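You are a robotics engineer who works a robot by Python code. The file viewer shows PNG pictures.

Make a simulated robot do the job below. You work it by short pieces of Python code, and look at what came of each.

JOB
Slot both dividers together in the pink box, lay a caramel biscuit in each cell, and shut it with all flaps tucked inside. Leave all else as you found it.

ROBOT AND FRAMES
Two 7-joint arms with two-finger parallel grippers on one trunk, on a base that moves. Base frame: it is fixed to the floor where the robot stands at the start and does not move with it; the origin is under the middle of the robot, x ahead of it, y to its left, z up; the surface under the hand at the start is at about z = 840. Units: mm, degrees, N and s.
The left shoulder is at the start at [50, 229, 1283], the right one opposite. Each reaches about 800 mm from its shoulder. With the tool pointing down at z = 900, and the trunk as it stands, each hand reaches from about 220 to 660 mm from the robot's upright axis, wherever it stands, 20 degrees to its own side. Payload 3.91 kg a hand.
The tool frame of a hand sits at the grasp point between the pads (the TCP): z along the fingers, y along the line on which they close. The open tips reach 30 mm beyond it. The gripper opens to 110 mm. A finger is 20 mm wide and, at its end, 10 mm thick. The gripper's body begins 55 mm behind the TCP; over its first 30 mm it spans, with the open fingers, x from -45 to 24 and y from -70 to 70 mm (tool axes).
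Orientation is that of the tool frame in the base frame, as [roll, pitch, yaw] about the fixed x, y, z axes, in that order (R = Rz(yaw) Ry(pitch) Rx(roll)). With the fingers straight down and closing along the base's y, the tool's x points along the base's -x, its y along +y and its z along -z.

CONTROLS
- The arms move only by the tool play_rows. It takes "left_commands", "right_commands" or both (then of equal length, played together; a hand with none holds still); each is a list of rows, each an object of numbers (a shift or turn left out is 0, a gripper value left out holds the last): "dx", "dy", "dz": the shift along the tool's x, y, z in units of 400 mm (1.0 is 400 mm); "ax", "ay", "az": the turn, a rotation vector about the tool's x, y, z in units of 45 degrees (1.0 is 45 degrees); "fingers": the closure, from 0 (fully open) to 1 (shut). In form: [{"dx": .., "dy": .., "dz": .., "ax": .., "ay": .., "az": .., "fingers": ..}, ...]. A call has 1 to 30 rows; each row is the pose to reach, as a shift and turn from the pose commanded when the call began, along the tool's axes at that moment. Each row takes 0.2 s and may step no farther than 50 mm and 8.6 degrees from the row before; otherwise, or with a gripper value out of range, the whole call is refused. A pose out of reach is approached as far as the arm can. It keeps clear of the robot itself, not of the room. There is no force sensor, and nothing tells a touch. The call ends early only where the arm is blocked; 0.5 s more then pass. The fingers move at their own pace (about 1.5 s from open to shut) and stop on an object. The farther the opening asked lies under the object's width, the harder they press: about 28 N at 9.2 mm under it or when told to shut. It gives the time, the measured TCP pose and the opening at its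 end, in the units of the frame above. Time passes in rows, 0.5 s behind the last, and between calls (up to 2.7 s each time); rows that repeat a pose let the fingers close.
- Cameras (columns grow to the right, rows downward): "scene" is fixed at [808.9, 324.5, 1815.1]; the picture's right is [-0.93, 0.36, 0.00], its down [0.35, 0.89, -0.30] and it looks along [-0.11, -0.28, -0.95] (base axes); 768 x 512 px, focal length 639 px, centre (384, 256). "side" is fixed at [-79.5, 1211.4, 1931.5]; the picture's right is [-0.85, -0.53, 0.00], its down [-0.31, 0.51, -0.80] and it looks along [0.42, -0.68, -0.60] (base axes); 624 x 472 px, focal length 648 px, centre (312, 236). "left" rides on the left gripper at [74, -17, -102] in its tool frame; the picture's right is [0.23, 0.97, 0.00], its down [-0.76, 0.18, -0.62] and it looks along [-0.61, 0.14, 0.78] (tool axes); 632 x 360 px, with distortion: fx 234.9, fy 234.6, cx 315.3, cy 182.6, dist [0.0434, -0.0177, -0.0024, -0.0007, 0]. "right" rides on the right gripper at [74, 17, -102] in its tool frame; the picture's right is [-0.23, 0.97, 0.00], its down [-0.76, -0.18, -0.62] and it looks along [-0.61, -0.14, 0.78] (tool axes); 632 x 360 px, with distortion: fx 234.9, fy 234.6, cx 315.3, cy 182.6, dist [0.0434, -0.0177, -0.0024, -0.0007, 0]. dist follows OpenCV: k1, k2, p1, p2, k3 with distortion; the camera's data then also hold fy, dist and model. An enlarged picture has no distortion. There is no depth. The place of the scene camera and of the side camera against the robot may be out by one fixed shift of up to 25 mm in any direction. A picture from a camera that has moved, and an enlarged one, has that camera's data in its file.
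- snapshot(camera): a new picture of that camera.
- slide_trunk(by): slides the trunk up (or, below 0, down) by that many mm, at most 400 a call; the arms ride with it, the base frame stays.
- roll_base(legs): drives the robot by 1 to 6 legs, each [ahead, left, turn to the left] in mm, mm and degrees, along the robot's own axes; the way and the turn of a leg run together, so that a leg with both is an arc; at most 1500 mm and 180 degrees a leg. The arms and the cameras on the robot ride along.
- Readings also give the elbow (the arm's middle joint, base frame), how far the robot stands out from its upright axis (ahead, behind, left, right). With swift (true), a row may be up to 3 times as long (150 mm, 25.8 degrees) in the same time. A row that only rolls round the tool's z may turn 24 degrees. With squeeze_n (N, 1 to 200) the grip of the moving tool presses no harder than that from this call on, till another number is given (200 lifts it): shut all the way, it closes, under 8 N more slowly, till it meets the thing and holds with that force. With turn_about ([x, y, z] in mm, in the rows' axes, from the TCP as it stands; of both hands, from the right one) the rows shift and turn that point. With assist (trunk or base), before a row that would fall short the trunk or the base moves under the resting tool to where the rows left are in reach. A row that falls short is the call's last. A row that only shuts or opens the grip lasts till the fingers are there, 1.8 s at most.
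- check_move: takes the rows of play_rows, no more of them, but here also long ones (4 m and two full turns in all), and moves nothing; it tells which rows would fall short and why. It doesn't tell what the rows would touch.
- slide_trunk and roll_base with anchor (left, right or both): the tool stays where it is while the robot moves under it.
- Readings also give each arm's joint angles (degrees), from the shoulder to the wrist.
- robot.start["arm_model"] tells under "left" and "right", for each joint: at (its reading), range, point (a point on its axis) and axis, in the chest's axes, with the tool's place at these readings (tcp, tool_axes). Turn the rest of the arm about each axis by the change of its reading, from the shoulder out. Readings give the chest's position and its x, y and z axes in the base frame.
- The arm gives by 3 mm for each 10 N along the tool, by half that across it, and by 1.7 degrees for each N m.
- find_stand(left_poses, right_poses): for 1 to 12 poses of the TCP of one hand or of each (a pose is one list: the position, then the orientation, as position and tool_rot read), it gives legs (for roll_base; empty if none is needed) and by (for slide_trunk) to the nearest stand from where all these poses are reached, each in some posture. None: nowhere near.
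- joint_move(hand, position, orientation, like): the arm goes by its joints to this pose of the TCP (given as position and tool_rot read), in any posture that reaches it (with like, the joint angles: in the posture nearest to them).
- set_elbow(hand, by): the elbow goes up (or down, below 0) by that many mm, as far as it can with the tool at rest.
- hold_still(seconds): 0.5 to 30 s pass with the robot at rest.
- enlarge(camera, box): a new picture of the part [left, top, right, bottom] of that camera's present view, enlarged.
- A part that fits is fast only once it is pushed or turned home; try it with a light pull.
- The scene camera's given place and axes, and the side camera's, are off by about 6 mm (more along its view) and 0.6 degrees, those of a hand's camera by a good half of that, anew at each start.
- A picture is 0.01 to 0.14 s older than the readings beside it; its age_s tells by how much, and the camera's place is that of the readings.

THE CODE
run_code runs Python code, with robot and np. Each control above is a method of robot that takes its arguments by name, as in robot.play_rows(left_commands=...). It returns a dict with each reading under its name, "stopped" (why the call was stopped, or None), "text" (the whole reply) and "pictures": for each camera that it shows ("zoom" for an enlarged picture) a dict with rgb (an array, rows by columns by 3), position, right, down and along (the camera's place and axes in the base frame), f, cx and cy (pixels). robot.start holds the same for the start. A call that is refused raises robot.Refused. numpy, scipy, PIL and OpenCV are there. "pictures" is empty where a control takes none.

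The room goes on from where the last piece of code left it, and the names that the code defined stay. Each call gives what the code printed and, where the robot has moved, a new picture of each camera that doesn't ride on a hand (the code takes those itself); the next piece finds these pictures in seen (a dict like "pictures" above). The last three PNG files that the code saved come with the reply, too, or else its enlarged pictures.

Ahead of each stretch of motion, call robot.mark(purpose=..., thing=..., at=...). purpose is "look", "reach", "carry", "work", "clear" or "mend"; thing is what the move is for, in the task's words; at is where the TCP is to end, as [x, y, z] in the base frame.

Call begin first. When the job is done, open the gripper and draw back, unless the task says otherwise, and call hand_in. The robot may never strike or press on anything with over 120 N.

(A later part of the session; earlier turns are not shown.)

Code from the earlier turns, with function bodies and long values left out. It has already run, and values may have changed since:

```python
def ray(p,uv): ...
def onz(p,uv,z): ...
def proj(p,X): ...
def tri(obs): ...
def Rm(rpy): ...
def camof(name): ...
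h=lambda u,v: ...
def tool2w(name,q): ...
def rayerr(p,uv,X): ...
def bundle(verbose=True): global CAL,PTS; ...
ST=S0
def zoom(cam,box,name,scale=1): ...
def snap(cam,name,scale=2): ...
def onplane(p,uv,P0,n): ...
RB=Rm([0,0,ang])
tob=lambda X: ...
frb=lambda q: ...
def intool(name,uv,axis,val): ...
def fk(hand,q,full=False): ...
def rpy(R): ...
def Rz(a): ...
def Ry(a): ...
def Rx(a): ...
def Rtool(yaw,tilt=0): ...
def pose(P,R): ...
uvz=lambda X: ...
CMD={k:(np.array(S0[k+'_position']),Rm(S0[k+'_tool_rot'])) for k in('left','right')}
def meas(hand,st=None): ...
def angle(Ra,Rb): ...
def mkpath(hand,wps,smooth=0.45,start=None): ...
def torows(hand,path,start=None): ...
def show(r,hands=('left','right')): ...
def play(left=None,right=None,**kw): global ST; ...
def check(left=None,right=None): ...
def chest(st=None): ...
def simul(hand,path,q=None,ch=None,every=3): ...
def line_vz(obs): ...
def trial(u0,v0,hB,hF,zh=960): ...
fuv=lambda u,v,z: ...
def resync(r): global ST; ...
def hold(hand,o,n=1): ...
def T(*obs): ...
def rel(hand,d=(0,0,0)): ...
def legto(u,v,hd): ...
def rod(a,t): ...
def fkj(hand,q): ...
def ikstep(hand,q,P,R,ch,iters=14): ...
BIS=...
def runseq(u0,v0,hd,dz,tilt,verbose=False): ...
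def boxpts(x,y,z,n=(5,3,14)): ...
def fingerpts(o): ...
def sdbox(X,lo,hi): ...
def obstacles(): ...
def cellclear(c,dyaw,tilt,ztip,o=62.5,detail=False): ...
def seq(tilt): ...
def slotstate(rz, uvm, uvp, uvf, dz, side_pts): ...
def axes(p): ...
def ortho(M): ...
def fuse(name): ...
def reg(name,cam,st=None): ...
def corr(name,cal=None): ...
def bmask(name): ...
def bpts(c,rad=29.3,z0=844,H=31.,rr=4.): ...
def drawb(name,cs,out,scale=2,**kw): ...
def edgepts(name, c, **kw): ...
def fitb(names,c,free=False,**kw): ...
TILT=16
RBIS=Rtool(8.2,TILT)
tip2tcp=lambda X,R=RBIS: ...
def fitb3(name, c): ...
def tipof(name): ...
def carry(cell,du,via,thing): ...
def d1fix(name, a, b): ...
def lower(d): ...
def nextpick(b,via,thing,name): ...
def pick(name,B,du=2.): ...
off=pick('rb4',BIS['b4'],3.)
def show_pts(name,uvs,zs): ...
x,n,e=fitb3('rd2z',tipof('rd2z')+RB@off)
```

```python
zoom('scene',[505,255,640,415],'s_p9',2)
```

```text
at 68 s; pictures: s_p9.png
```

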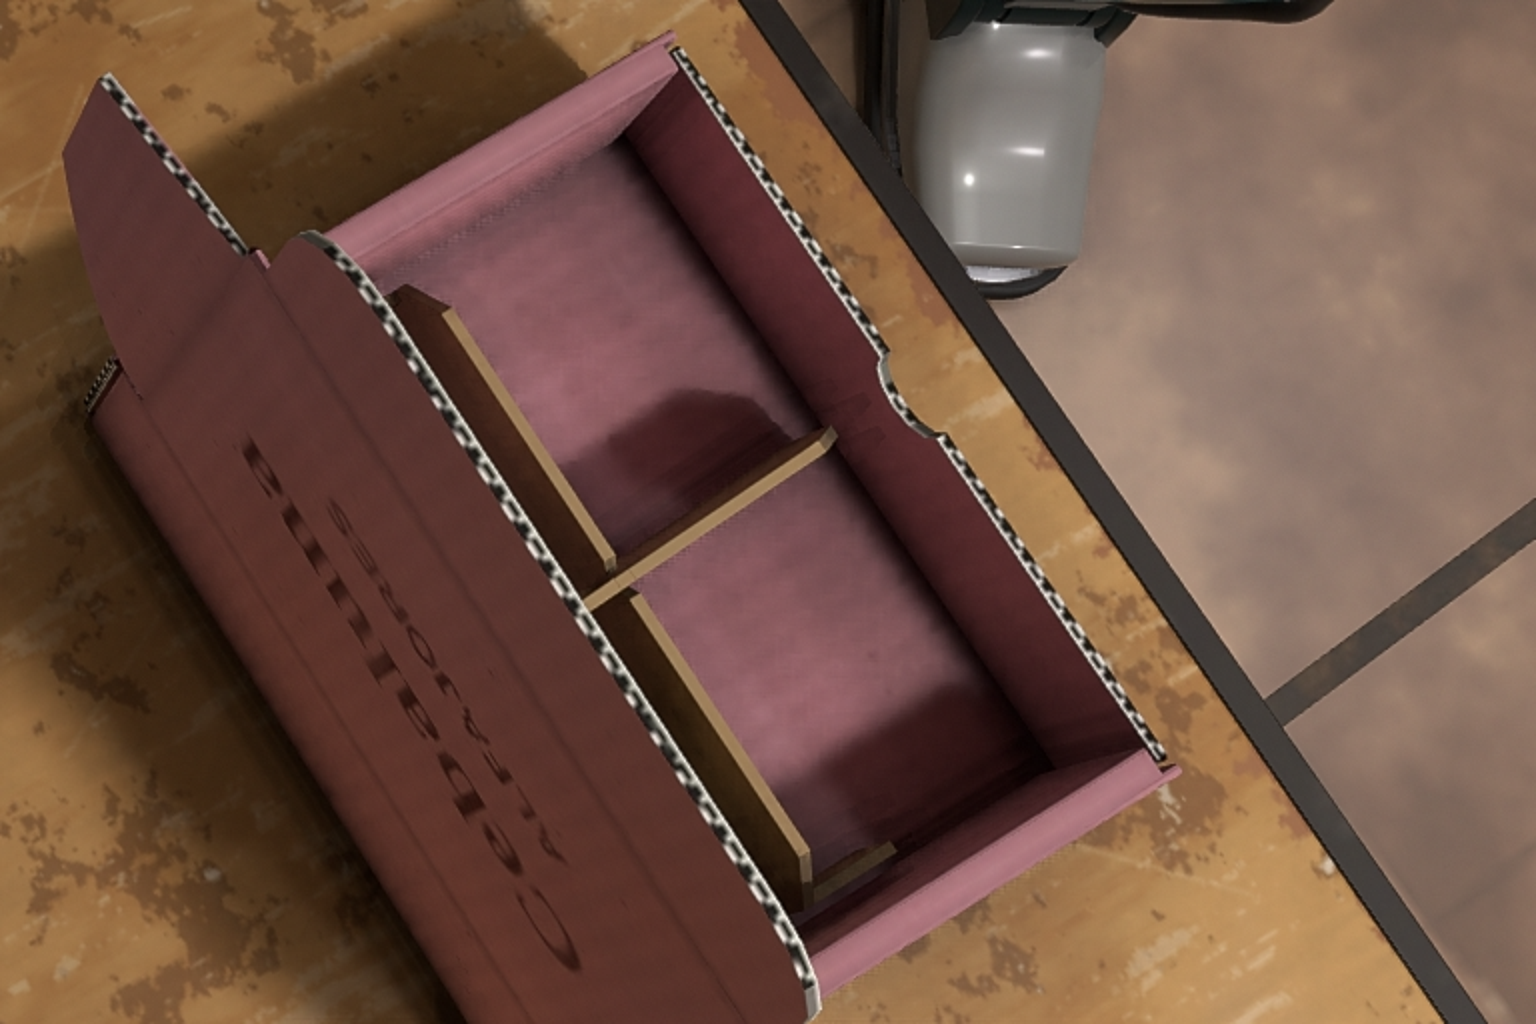

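```python
for nm,o in dict(cross=[('s_p9',h(624,583)),('d_rb2',h(591,391))],tm=[('s_p9',h(449,308)),('d_rb2',h(702,214))],tp=[('s_p9',h(804,853)),('d_rb2',h(471,579))],d2f=[('s_p9',h(818,450)),('d_rb2',h(805,447))],FL=[('s_p9',h(1180,771)),('d_rb2',h(728,711))],FR=[('s_p9',h(671,32)),('d_rb2',h(1029,195))]).items():
    X,e=T(*o);print(nm,tob(X),e)
print('d2 back',tob(onz(corr('d_rb2'),h(385,337),888.3)),'front',tob(onz(corr('d_rb2'),h(805,447),888.3)),tob(onz(corr('s_p9'),h(818,450),888.3)))
off=pick('rb2',BIS['b2'],-1.5)
```

```text
cross [  2.   -0.4 888.4] [0.4, 0.4]
tm [  2.1 -72.9 888.8] [0.7, 0.7]
tp [  1.6  70.1 887.8] [0.2, 0.2]
d2f [-54.4  -3.7 887.6] [0.7, 0.7]
FL [-77.3  96.1 900. ] [0.1, 0.1]
FR [ -76.7 -101.6  899.4] [0.0, 0.0]
d2 back [ 57.9   1.9 888.3] front [-55.1  -3.6 888.3] [-53.6  -3.3 888.3]
fit [ 930.7 -210.6  876.2] 52 0.12 move [ -1.2  -1.8 -34.7]
t 70.2 stopped None base [123.8, 38.7, 61.6] chest z 1283.7 out [351.0, 295.0, 594.0, 812.0]
  right [941.1 -76.8 893.7] [-179.8, 15.9, -171.3] open 57.1 err [ 0.5  0.6 -0.4] 0.5 | box [ 356.9 -416.3  893.7] elbow uv [ 601.  -235.2 1206.9] q [7.4, 77.2, -32.9, 43.8, 96.1, -47.8, 11.0]
held: top rel tip [ 1.5 -0.4 11.5] 60 0.55
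at 70 s; pictures: scene, side, rb2g.png
```

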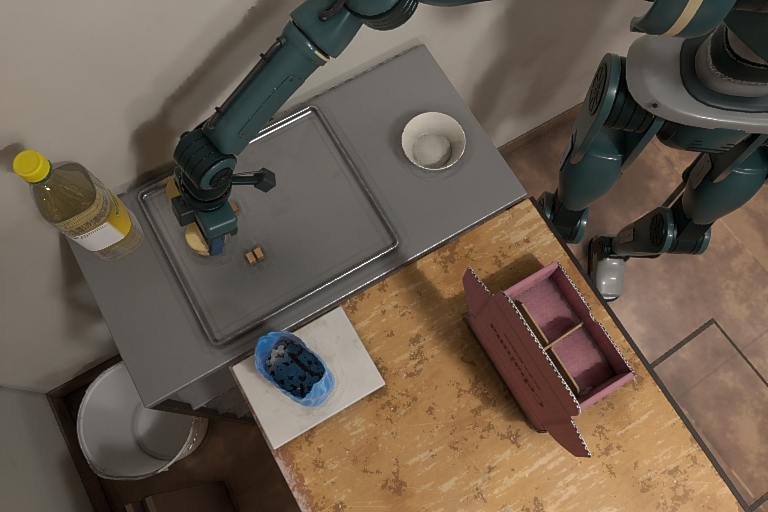

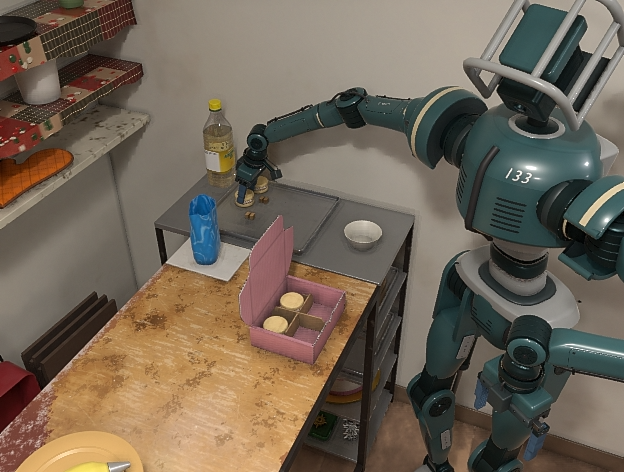

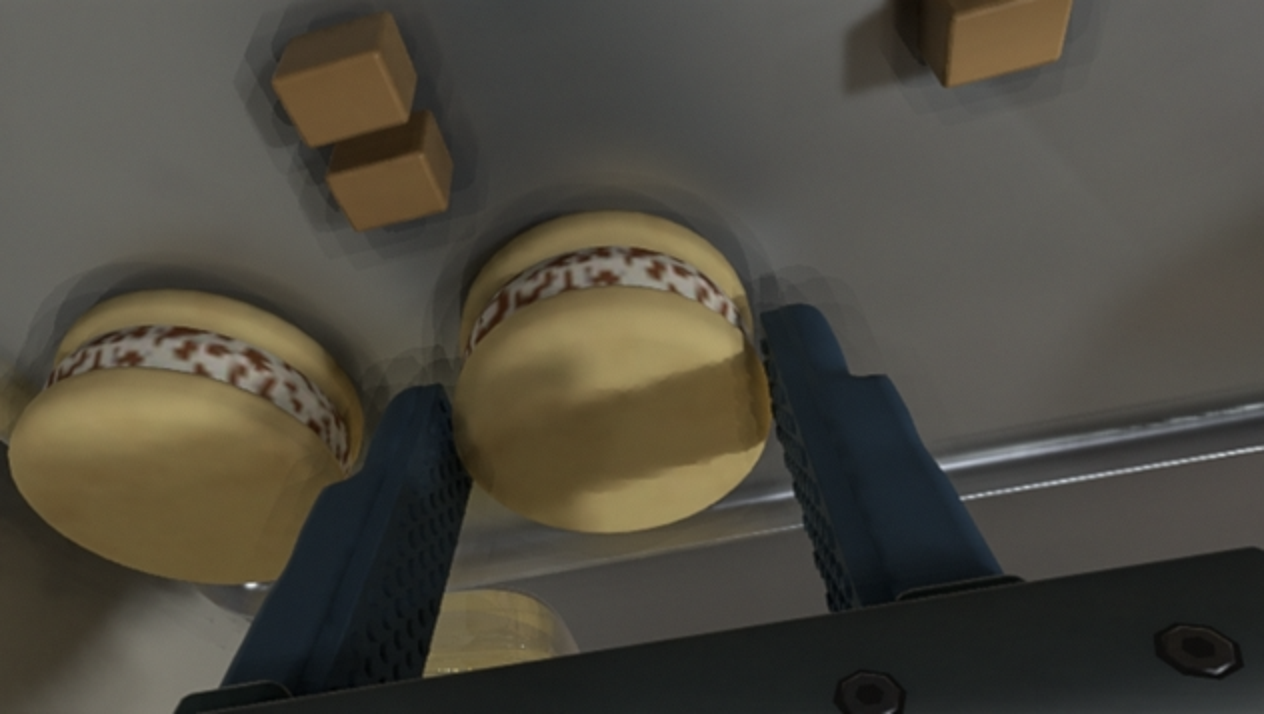

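```python
def carry(cell,du,via,thing):
    robot.mark(purpose='carry',thing=thing,at=list(tip2tcp(frb([cell[0]+du,cell[1],863]))))
    P,R=CMD['right']
    W=[dict(P=P+[0,0,32],v=22)]+[dict(P=tip2tcp(fuv(*w)),v=42) for w in via]+[dict(P=tip2tcp(fuv(596,18,938)),v=40),dict(P=tip2tcp(frb([cell[0]+du+(10 if cell[1]>0 else 22),cell[1]-48,934])),v=38),dict(P=tip2tcp(frb([cell[0]+du,cell[1],923])),v=22)]
    pr=mkpath('right',W,smooth=0.6);simul('right',pr,every=4);check(right=pr);play(right=pr)
carry((-34.5,43.5),-off[0],[(860,-150,930),(740,-60,936)],'third caramel biscuit into the front left cell')
snap('right','rc3');zoom('right',[170,20,470,240],'rc3z',2);x,n,e=fitb3('rc3z',tipof('rc3z')+RB@off);print('held: top rel tip',uvz(x-tipof('rc3z')),n,e,'box',tob(x))
```

```text
0 tcp uv [ 919.8 -210.9  900.4] q [  5.  79. -33.  46.  98. -47.  12.] err 0.0 elbow uv [ 599. -238. 1216.]
4 tcp uv [ 842.9 -144.   957.6] q [-11. 107. -42.  85. 105. -29.  43.] err 0.0 elbow uv [ 601. -232. 1357.]
8 tcp uv [711.1 -49.1 965.1] q [-17. 116. -34. 119.  62. -32. 102.] err 0.0 elbow uv [ 602. -203. 1400.]
12 tcp uv [585.1  34.1 966.4] q [-16.  76. -12. 138.  44. -86. 104.] err 0.0 elbow uv [ 580. -258. 1201.]
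16 tcp uv [538.1 173.9 963.3] q [  35.   49.  -56.  124.   41. -105.  113.] err 0.0 elbow uv [ 601. -102. 1113.]
20 tcp uv [519.3 249.5 951.8] q [  45.   36.  -65.  111.   41. -105.  115.] err 0.1 elbow uv [ 591.  -23. 1105.]
every row is in reach
t 75.0 stopped None base [123.8, 38.7, 61.6] chest z 1283.8 out [466.0, 295.0, 594.0, 452.0]
  right [477.8 320.4 951.2] [-179.7, 16.0, -171.3] open 57.1 err [-0.6 -0.7 -0.6] 0.51 | box [-44.9  42.9 951.2] elbow uv [ 569.8  -27.5 1077. ] q [38.2, 32.6, -56.2, 110.7, 34.8, -109.2, 108.8]
held: top rel tip [ 1.5 -0.4 11.5] 56 1.05 box [-35.2  42.4 933.4]
at 75 s; pictures: scene, side, rc3.png, rc3z.png
```

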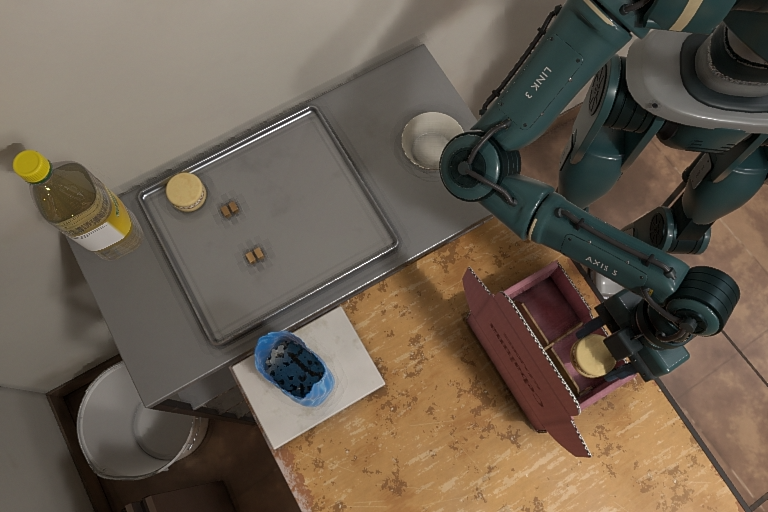

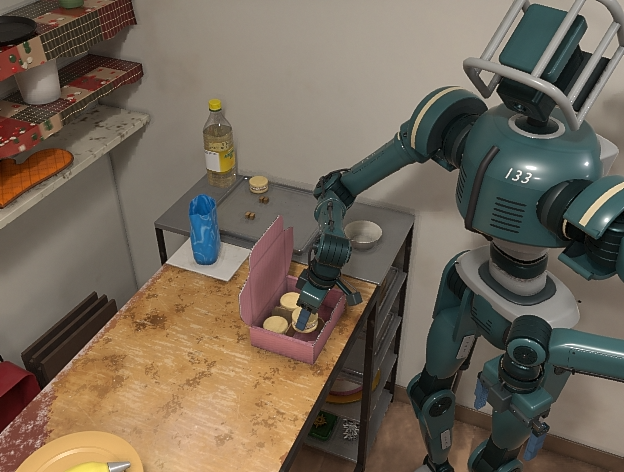

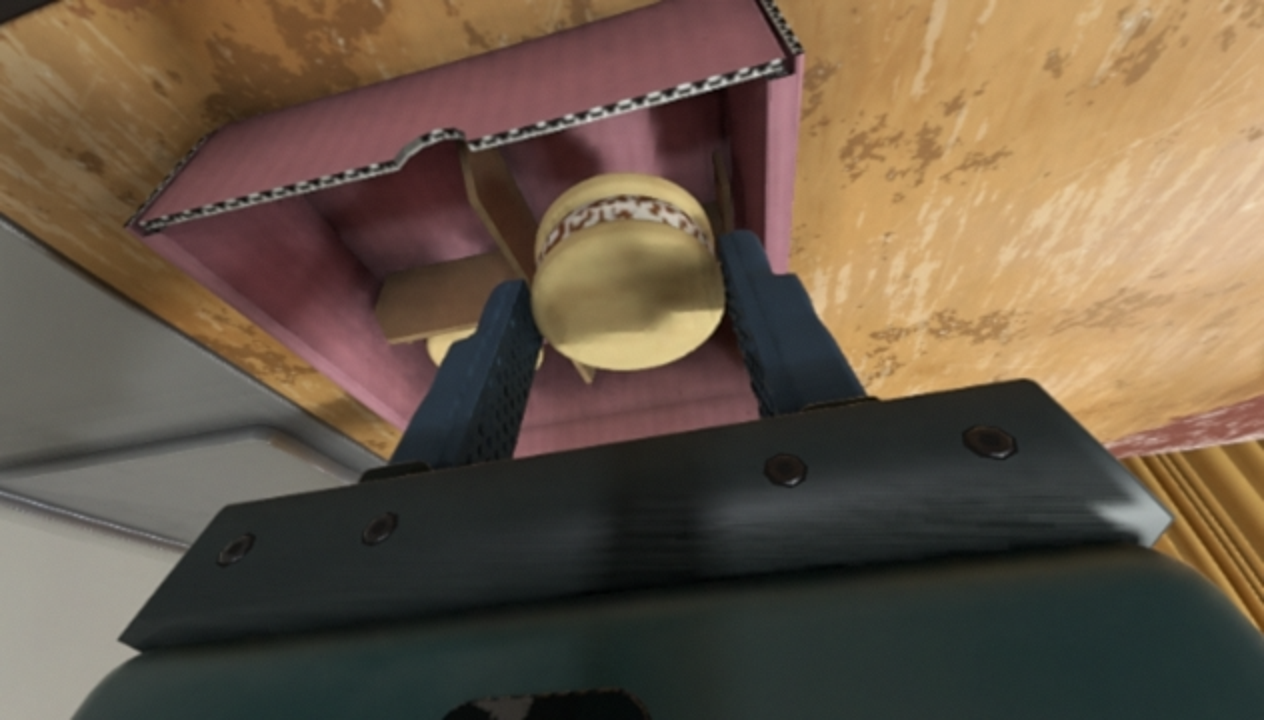

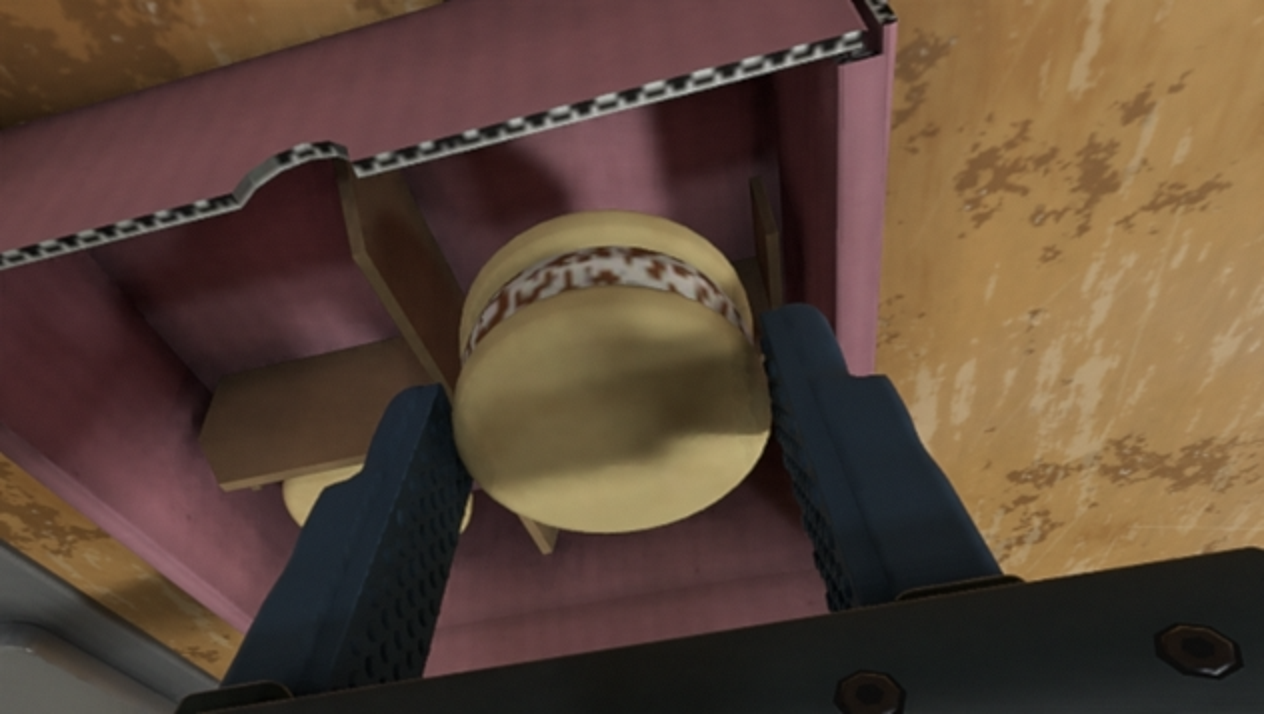

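```python
show_pts('rc3z',[(358,256),(547,552),(223,487)],(887,888.5,890))
show_pts('rc3z',[(838,70),(837,300),(896,24),(875,360)],(899,))
show_pts('rc3z',[(773,232)],(867.5,))
show_pts('rc3',[(125,225),(803,53)],(898,899.5))
```

```text
887 [-54.9  -3.8 887. ] [ 58.6   2.2 887. ] [  2.1 -73.  887. ]
888.5 [-55.8  -3.1 888.5] [ 56.5   2.9 888.5] [  0.6 -71.6 888.5]
890 [-56.7  -2.4 890. ] [ 54.3   3.5 890. ] [ -1.  -70.1 890. ]
899 [-73.9  88.8 899. ] [-28.5  89.2 899. ] [-78.5  97.3 899. ] [ -9.6  97.8 899. ]
867.5 [-25.1  81.6 867.5]
898 [ -78.  -101.7  898. ] [-78.4  97.4 898. ]
899.5 [-78.7 -99.8 899.5] [-79.1  97.  899.5]
at 75 s; pictures: none, as the robot has not moved
```

```python
lower((0,0.9,-59))
zoom('right',[150,0,490,240],'rd3z',2)
x,n,e=fitb3('rd3z',tipof('rd3z')+RB@off);print('held: top rel tip',uvz(x-tipof('rd3z')),n,e,'box',tob(x))
zoom('scene',[150,160,360,325],'s_t5',1)
for b in('b3',): print(b,BIS[b],fitb(['s_t5'],BIS[b]))
```

```text
t 76.6 stopped None base [123.8, 38.7, 61.6] chest z 1283.8 out [466.0, 295.0, 594.0, 447.0]
  right [478.2 320.8 892.7] [-179.7, 16.0, -171.3] open 57.1 err [-0.  -1.1 -0.1] 0.51 | box [-44.5  43.3 892.7] elbow uv [ 556.1  -35.5 1063.2] q [33.8, 31.7, -59.0, 104.2, 29.5, -100.6, 107.9]
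held: top rel tip [ 1.2 -0.3 11.7] 43 0.09 box [-36.   42.5 875.5]
b3 [ 956.7 -156.8  876.5] (array([ 956.7, -156.8]), [51], 0.14)
at 77 s; pictures: scene, side, rd3z.png, s_t5.png
```

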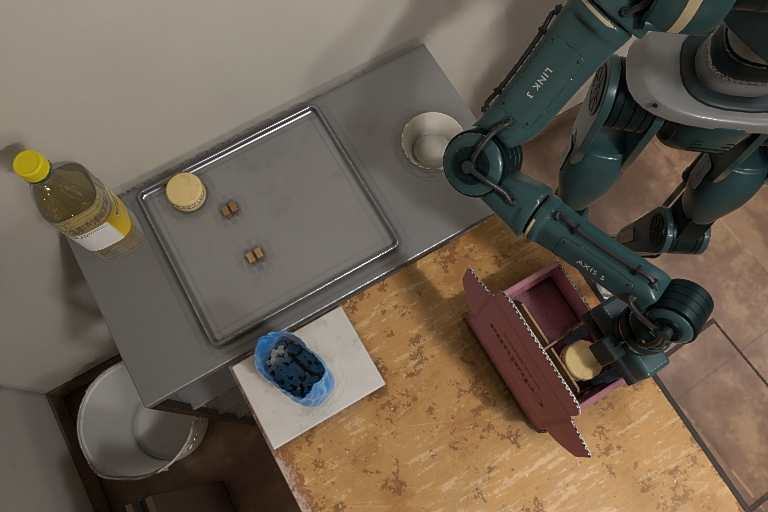

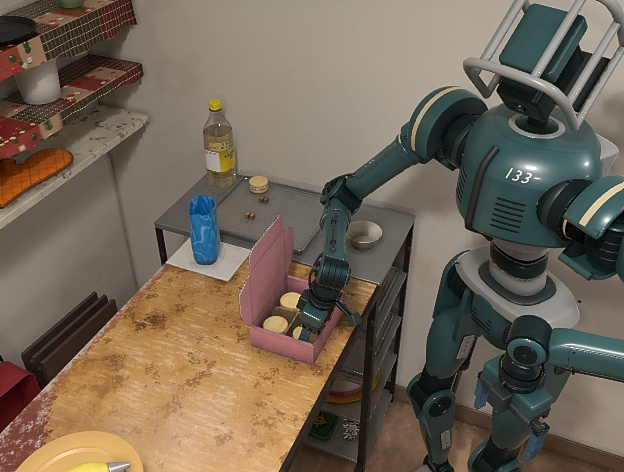

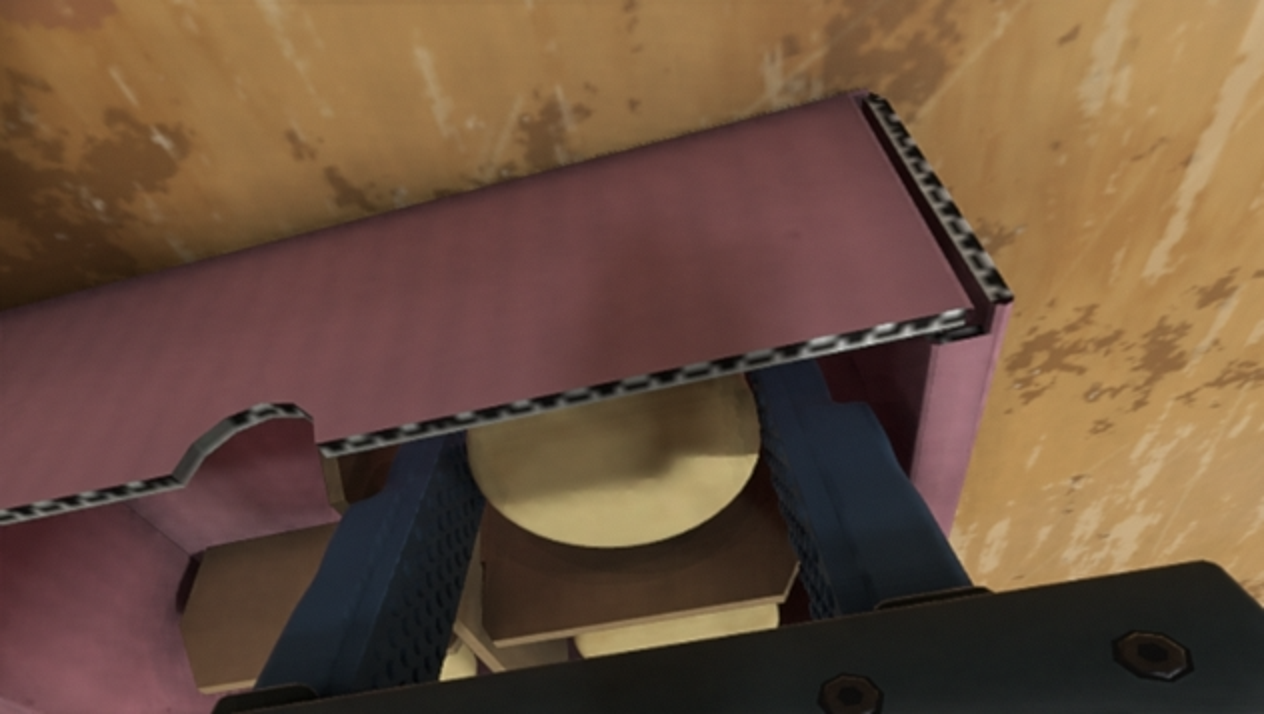

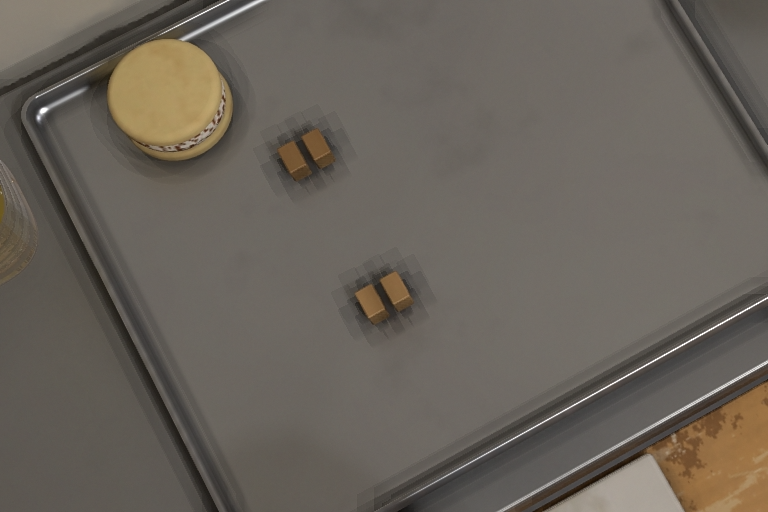

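```python
zoom('scene',[130,150,230,220],'s_rim',1);zoom('side',[235,168,290,205],'d_rim',1)
print('rim corner',T(('s_t5',(24,108)),('d_t3',(250,62))))
print('rim line',line_vz([('s_t5',(100,62)),('s_t5',(220,3)),('d_t3',(450,104)),('d_t3',(600,137)),('rb2',h(30,298))]))
```

```text
rim corner (array([1029.6, -182.3,  856.9]), [0.4, 0.4])
rim line [-330.8  858. ]
at 77 s; pictures: s_rim.png, d_rim.png
```

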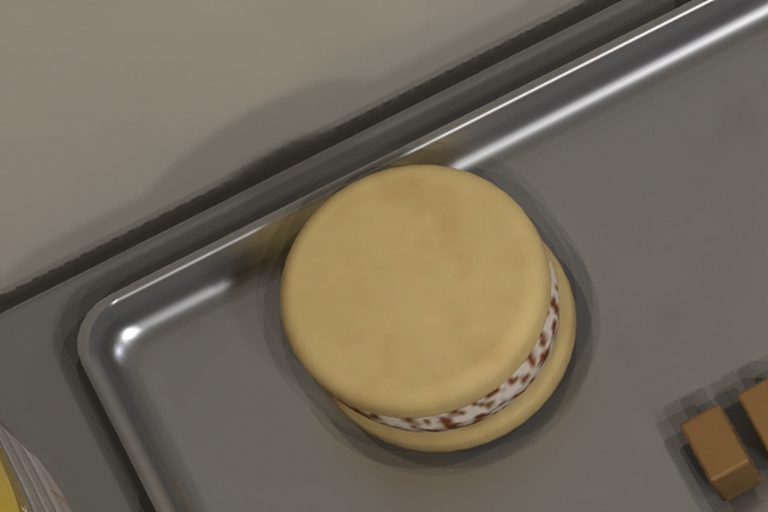

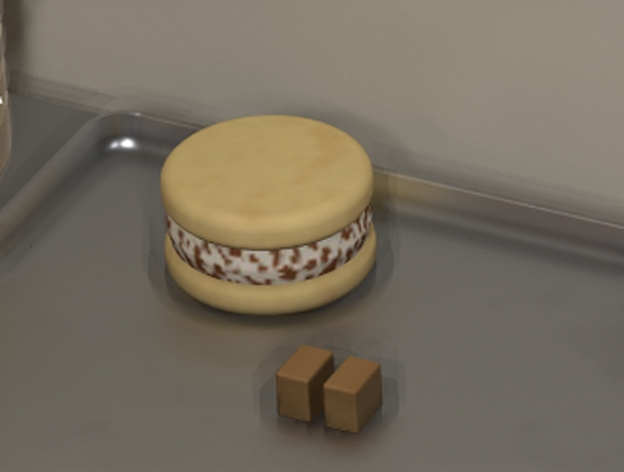

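```python
robot.mark(purpose='clear',thing='caramel biscuit in its cell',at=list(rel('right',(0,0,50))))
play(right=hold('right',61.5))
B=BIS['b3'];R3=Rtool(8.2-22,TILT)
robot.mark(purpose='reach',thing='fourth caramel biscuit',at=list(tip2tcp([B[0],B[1],864.5],R3)))
P,R=CMD['right'];c=tob(P+30*R[:,2])
W=[dict(P=P+[0,0,22],v=14),dict(P=P+[0,0,52],v=26),dict(P=tip2tcp(frb([c[0]+15,c[1]-55,925])),v=35),dict(P=tip2tcp(fuv(600,18,925)),v=42,o=66),dict(P=tip2tcp(fuv(770,-70,922)),R=Rtool(0,TILT),v=46,o=70),dict(P=tip2tcp(fuv(880,-205,915),R3),R=R3,v=44),dict(P=tip2tcp([B[0],B[1],900],R3),v=28)]
pr=mkpath('right',W,smooth=0.55);simul('right',pr,every=3);check(right=pr)
play(right=pr)
zoom('right',[170,20,470,240],'rb3',2);zoom('side',[240,270,364,372],'d_rb3',2);zoom('scene',[505,255,640,415],'s_p10',2)
print(fitb3('rb3',BIS['b3']),BIS['b3'])
```

```text
t 77.1 stopped None base [123.8, 38.7, 61.6] chest z 1283.8 out [466.0, 295.0, 594.0, 447.0]
  right [476.8 320.3 891.1] [-179.8, 16.0, -171.3] open 61.1 err [-1.4 -1.6 -1.7] 0.48 | box [-45.9  43.  891.1] elbow uv [ 556.1  -35.5 1063.2] q [33.7, 31.7, -59.1, 104.1, 29.4, -100.4, 107.9]
0 tcp uv [519.3 250.4 897.1] q [  34.   32.  -59.  105.   30. -101.  108.] err 0.0 elbow uv [ 558.  -36. 1064.]
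3 tcp uv [522.9 237.  944.7] q [  41.   37.  -62.  112.   39. -105.  113.] err 0.0 elbow uv [ 587.  -38. 1096.]
6 tcp uv [554.1 134.2 953.8] q [ 32.  59. -57. 128.  42. -98. 113.] err 0.0 elbow uv [ 609. -147. 1140.]
9 tcp uv [596.5  23.2 953.7] q [ 20.  88. -56. 135.  45. -73. 112.] err 0.0 elbow uv [ 603. -244. 1260.]
12 tcp uv [707.2 -41.8 951.8] q [ 19. 100. -58. 118.  59. -52.  97.] err 0.0 elbow uv [ 589. -262. 1322.]
15 tcp uv [ 805.1 -121.7  948.1] q [ 18. 101. -60.  95.  78. -42.  76.] err 0.0 elbow uv [ 587. -263. 1328.]
18 tcp uv [ 877.7 -213.5  941.6] q [ 19.  96. -63.  69.  99. -42.  52.] err 0.0 elbow uv [ 594. -258. 1300.]
21 tcp uv [ 913.  -281.2  930.1] q [ 20.  88. -64.  45. 115. -44.  28.] err 0.0 elbow uv [ 602. -246. 1258.]
22 tcp uv [ 916.8 -288.7  928.8] q [ 21.  86. -64.  41. 116. -46.  25.] err 0.0 elbow uv [ 603. -243. 1250.]
every row is in reach
t 82.1 stopped None base [123.8, 38.7, 61.6] chest z 1282.7 out [351.0, 295.0, 594.0, 847.0]
  right [ 949.4 -154.6  931.1] [179.9, 16.1, 166.5] open 69.4 err [0.7 0.2 2.3] 0.36 | box [ 354.  -494.5  931.1] elbow uv [ 599.4 -246.2 1247.2] q [13.0, 85.8, -54.1, 40.6, 113.6, -46.3, 24.4]
(array([ 957.6, -158. ,  876.3]), 55, 0.99) [ 956.7 -156.8  876.5]
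at 82 s; pictures: scene, side, rb3.png, d_rb3.png, s_p10.png
```

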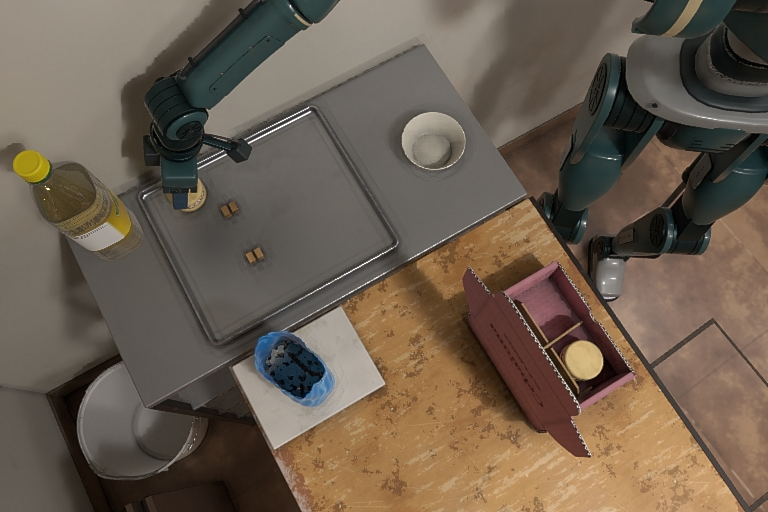

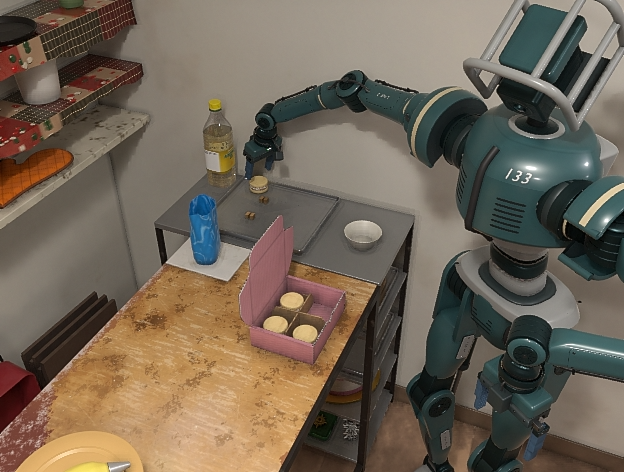

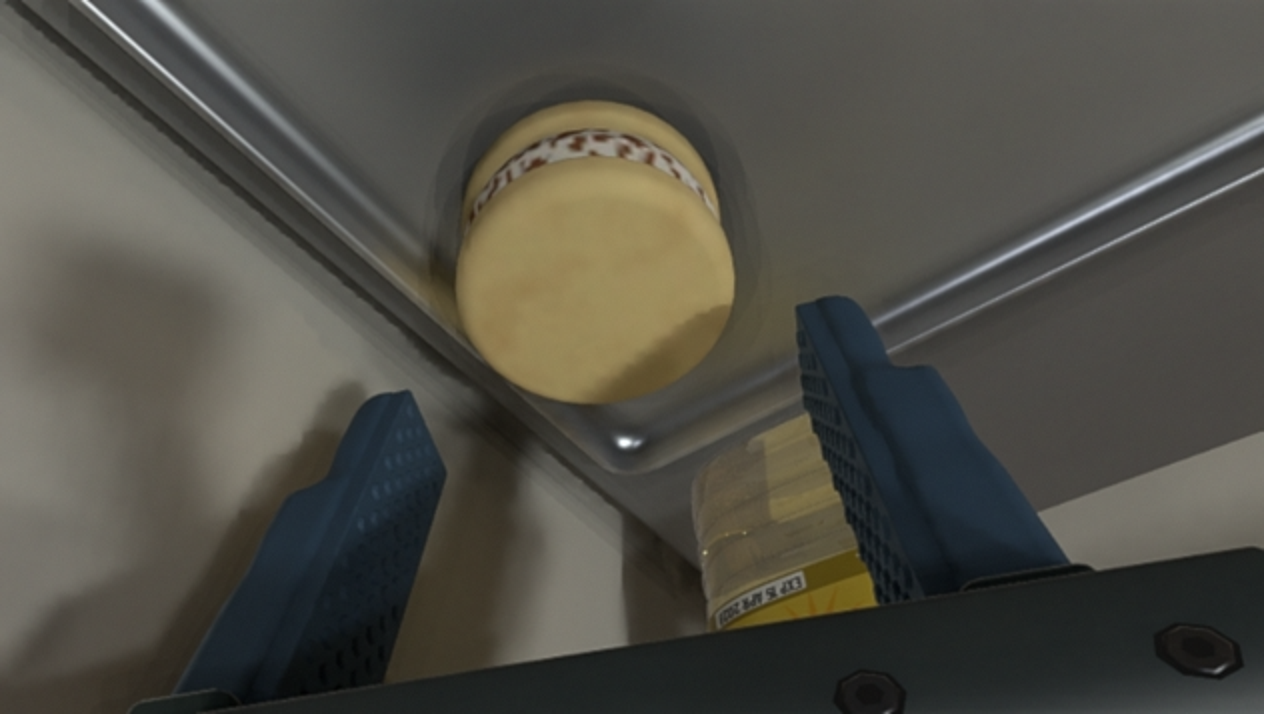

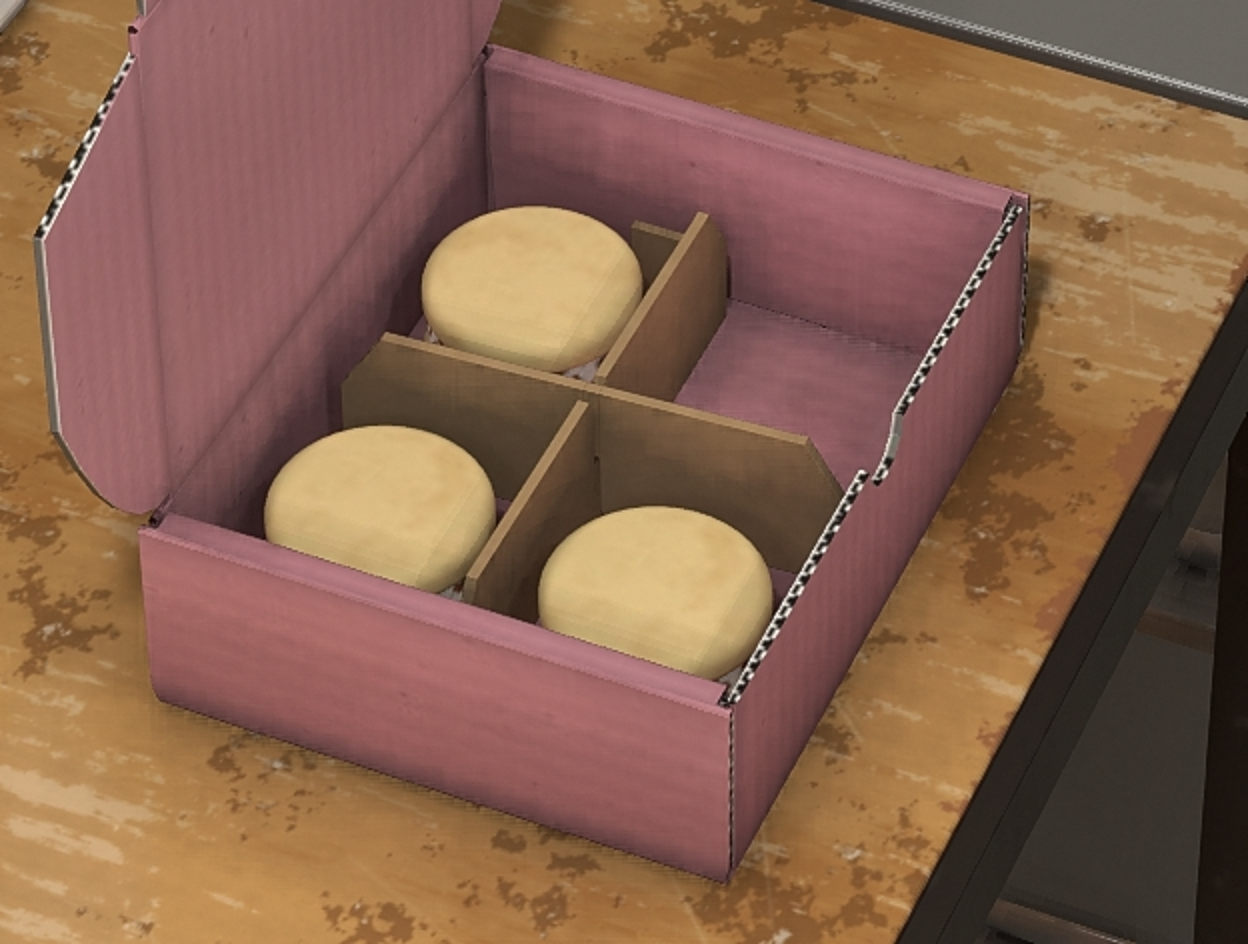

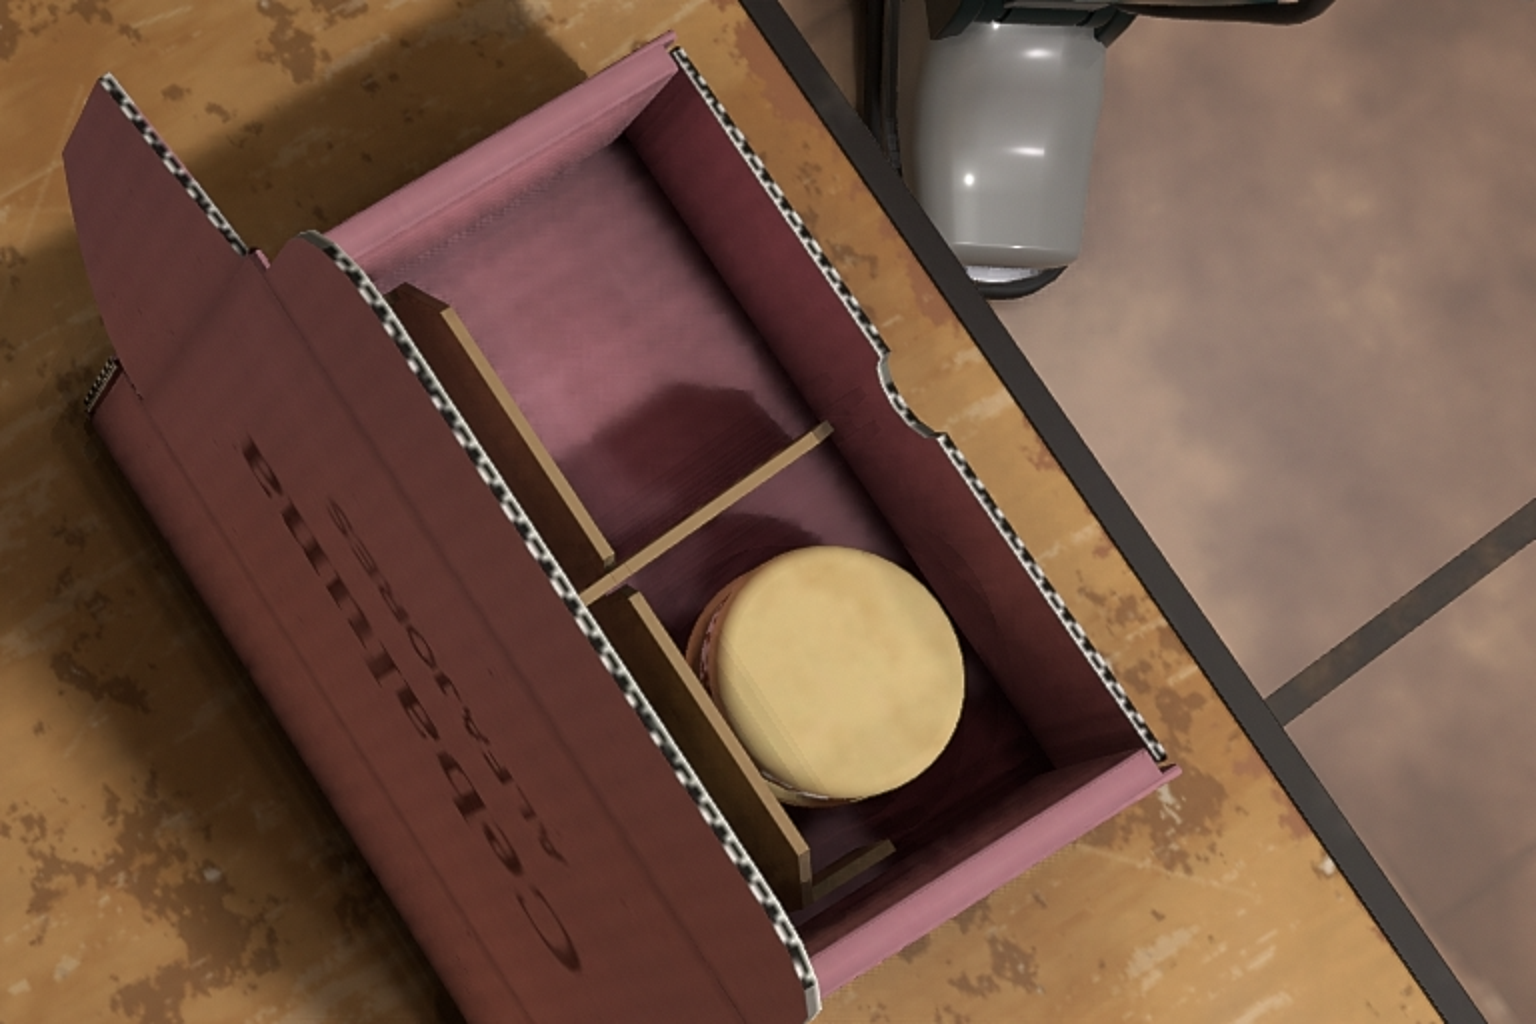

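```python
print('d2 front',tob(onz(corr('s_p10'),h(812,440),888.3)),tob(onz(corr('d_rb3'),h(808,441),888.3)),'cross',tob(onz(corr('s_p10'),h(620,577),888.3)))
x,n,e=fitb3('rb3',BIS['b3']);tip=tipof('rb3');d=x-[0,0,11]-tip;print(uvz(d))
P,R=CMD['right'];pr=mkpath('right',[dict(P=P+d*[1,1,0.5],v=20),dict(P=P+d,o=66,v=16)])
play(right=pr+[(P+d,R,0.)],squeeze_n=8)
zoom('right',[170,20,470,240],'rb3g',2);x,n,e=fitb3('rb3g',x);off=(x-tipof('rb3g'))@Rz(8.2-22);print('held',off,n,e)
assert 55<ST['right_opening']<59
cell=(-33.5,-47);du=-off[0]
robot.mark(purpose='carry',thing='fourth caramel biscuit into the front right cell',at=list(tip2tcp(frb([cell[0]+du,cell[1],863]))))
P,R=CMD['right']
W=[dict(P=P+[0,0,32],v=22),dict(P=tip2tcp(fuv(870,-200,930),R3),v=40),dict(P=tip2tcp(fuv(750,-65,936)),R=Rtool(0,TILT),v=42),dict(P=tip2tcp(fuv(600,22,938)),R=RBIS,v=40),dict(P=tip2tcp(frb([cell[0]+du+25,cell[1]-48,934])),v=36),dict(P=tip2tcp(frb([cell[0]+du,cell[1],923])),v=22)]
pr=mkpath('right',W,smooth=0.6);simul('right',pr,every=4);check(right=pr);play(right=pr)
snap('right','rc4');zoom('right',[170,20,470,240],'rc4z',2);x,n,e=fitb3('rc4z',tipof('rc4z')+RB@off);print('held: top rel tip',uvz(x-tipof('rc4z')),n,e,'box',tob(x))
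```

```text
d2 front [-53.7  -5.9 888.3] [-55.   -5.9 888.3] cross [  2.3  -1.7 888.3]
[ -0.3  -1.4 -36.1]
t 84.6 stopped None base [123.8, 38.7, 61.6] chest z 1282.7 out [351.0, 295.0, 594.0, 848.0]
  right [ 950.  -155.7  893.4] [180.0, 16.1, 166.5] open 56.9 err [1.4 0.6 0.7] 0.32 | box [ 354.5 -495.7  893.4] elbow uv [ 605.3 -232.7 1210.5] q [15.3, 78.5, -52.9, 32.1, 110.9, -46.2, 20.6]
held [ 0.6 -0.5 11.2] 62 0.12
0 tcp uv [ 916.5 -290.   899.1] q [ 14.  80. -53.  34. 112. -46.  22.] err 0.0 elbow uv [ 603. -233. 1218.]
4 tcp uv [ 864.6 -203.5  954.9] q [  6. 101. -54.  76. 101. -38.  56.] err 0.0 elbow uv [ 593. -254. 1327.]
8 tcp uv [754.2 -80.  964.1] q [  2. 108. -47. 109.  72. -41.  90.] err 0.0 elbow uv [ 589. -246. 1363.]
12 tcp uv [619.8   6.3 966.4] q [  2.  96. -38. 134.  50. -65. 111.] err 0.0 elbow uv [ 600. -248. 1303.]
16 tcp uv [542.7 117.8 960.8] q [  18.   55.  -42.  133.   38. -104.  108.] err 0.0 elbow uv [ 584. -166. 1110.]
19 tcp uv [521.2 159.  951.8] q [  32.   49.  -57.  128.   38. -105.  115.] err 0.0 elbow uv [ 595. -112. 1106.]
every row is in reach
t 89.0 stopped None base [123.8, 38.7, 61.6] chest z 1283.4 out [395.0, 295.0, 594.0, 512.0]
  right [492.6 231.4 950.6] [-179.8, 16.2, -171.5] open 56.9 err [-0.6 -0.4 -1.2] 0.37 | box [-43.  -47.3 950.6] elbow uv [ 576.6 -115.6 1083.8] q [25.4, 45.9, -50.0, 127.4, 34.3, -108.3, 110.6]
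held: top rel tip [ 0.5 -0.5 11.1] 64 0.17 box [-34.5 -46.9 932.8]
at 89 s; pictures: scene, side, rb3g.png, rc4.png, rc4z.png
```

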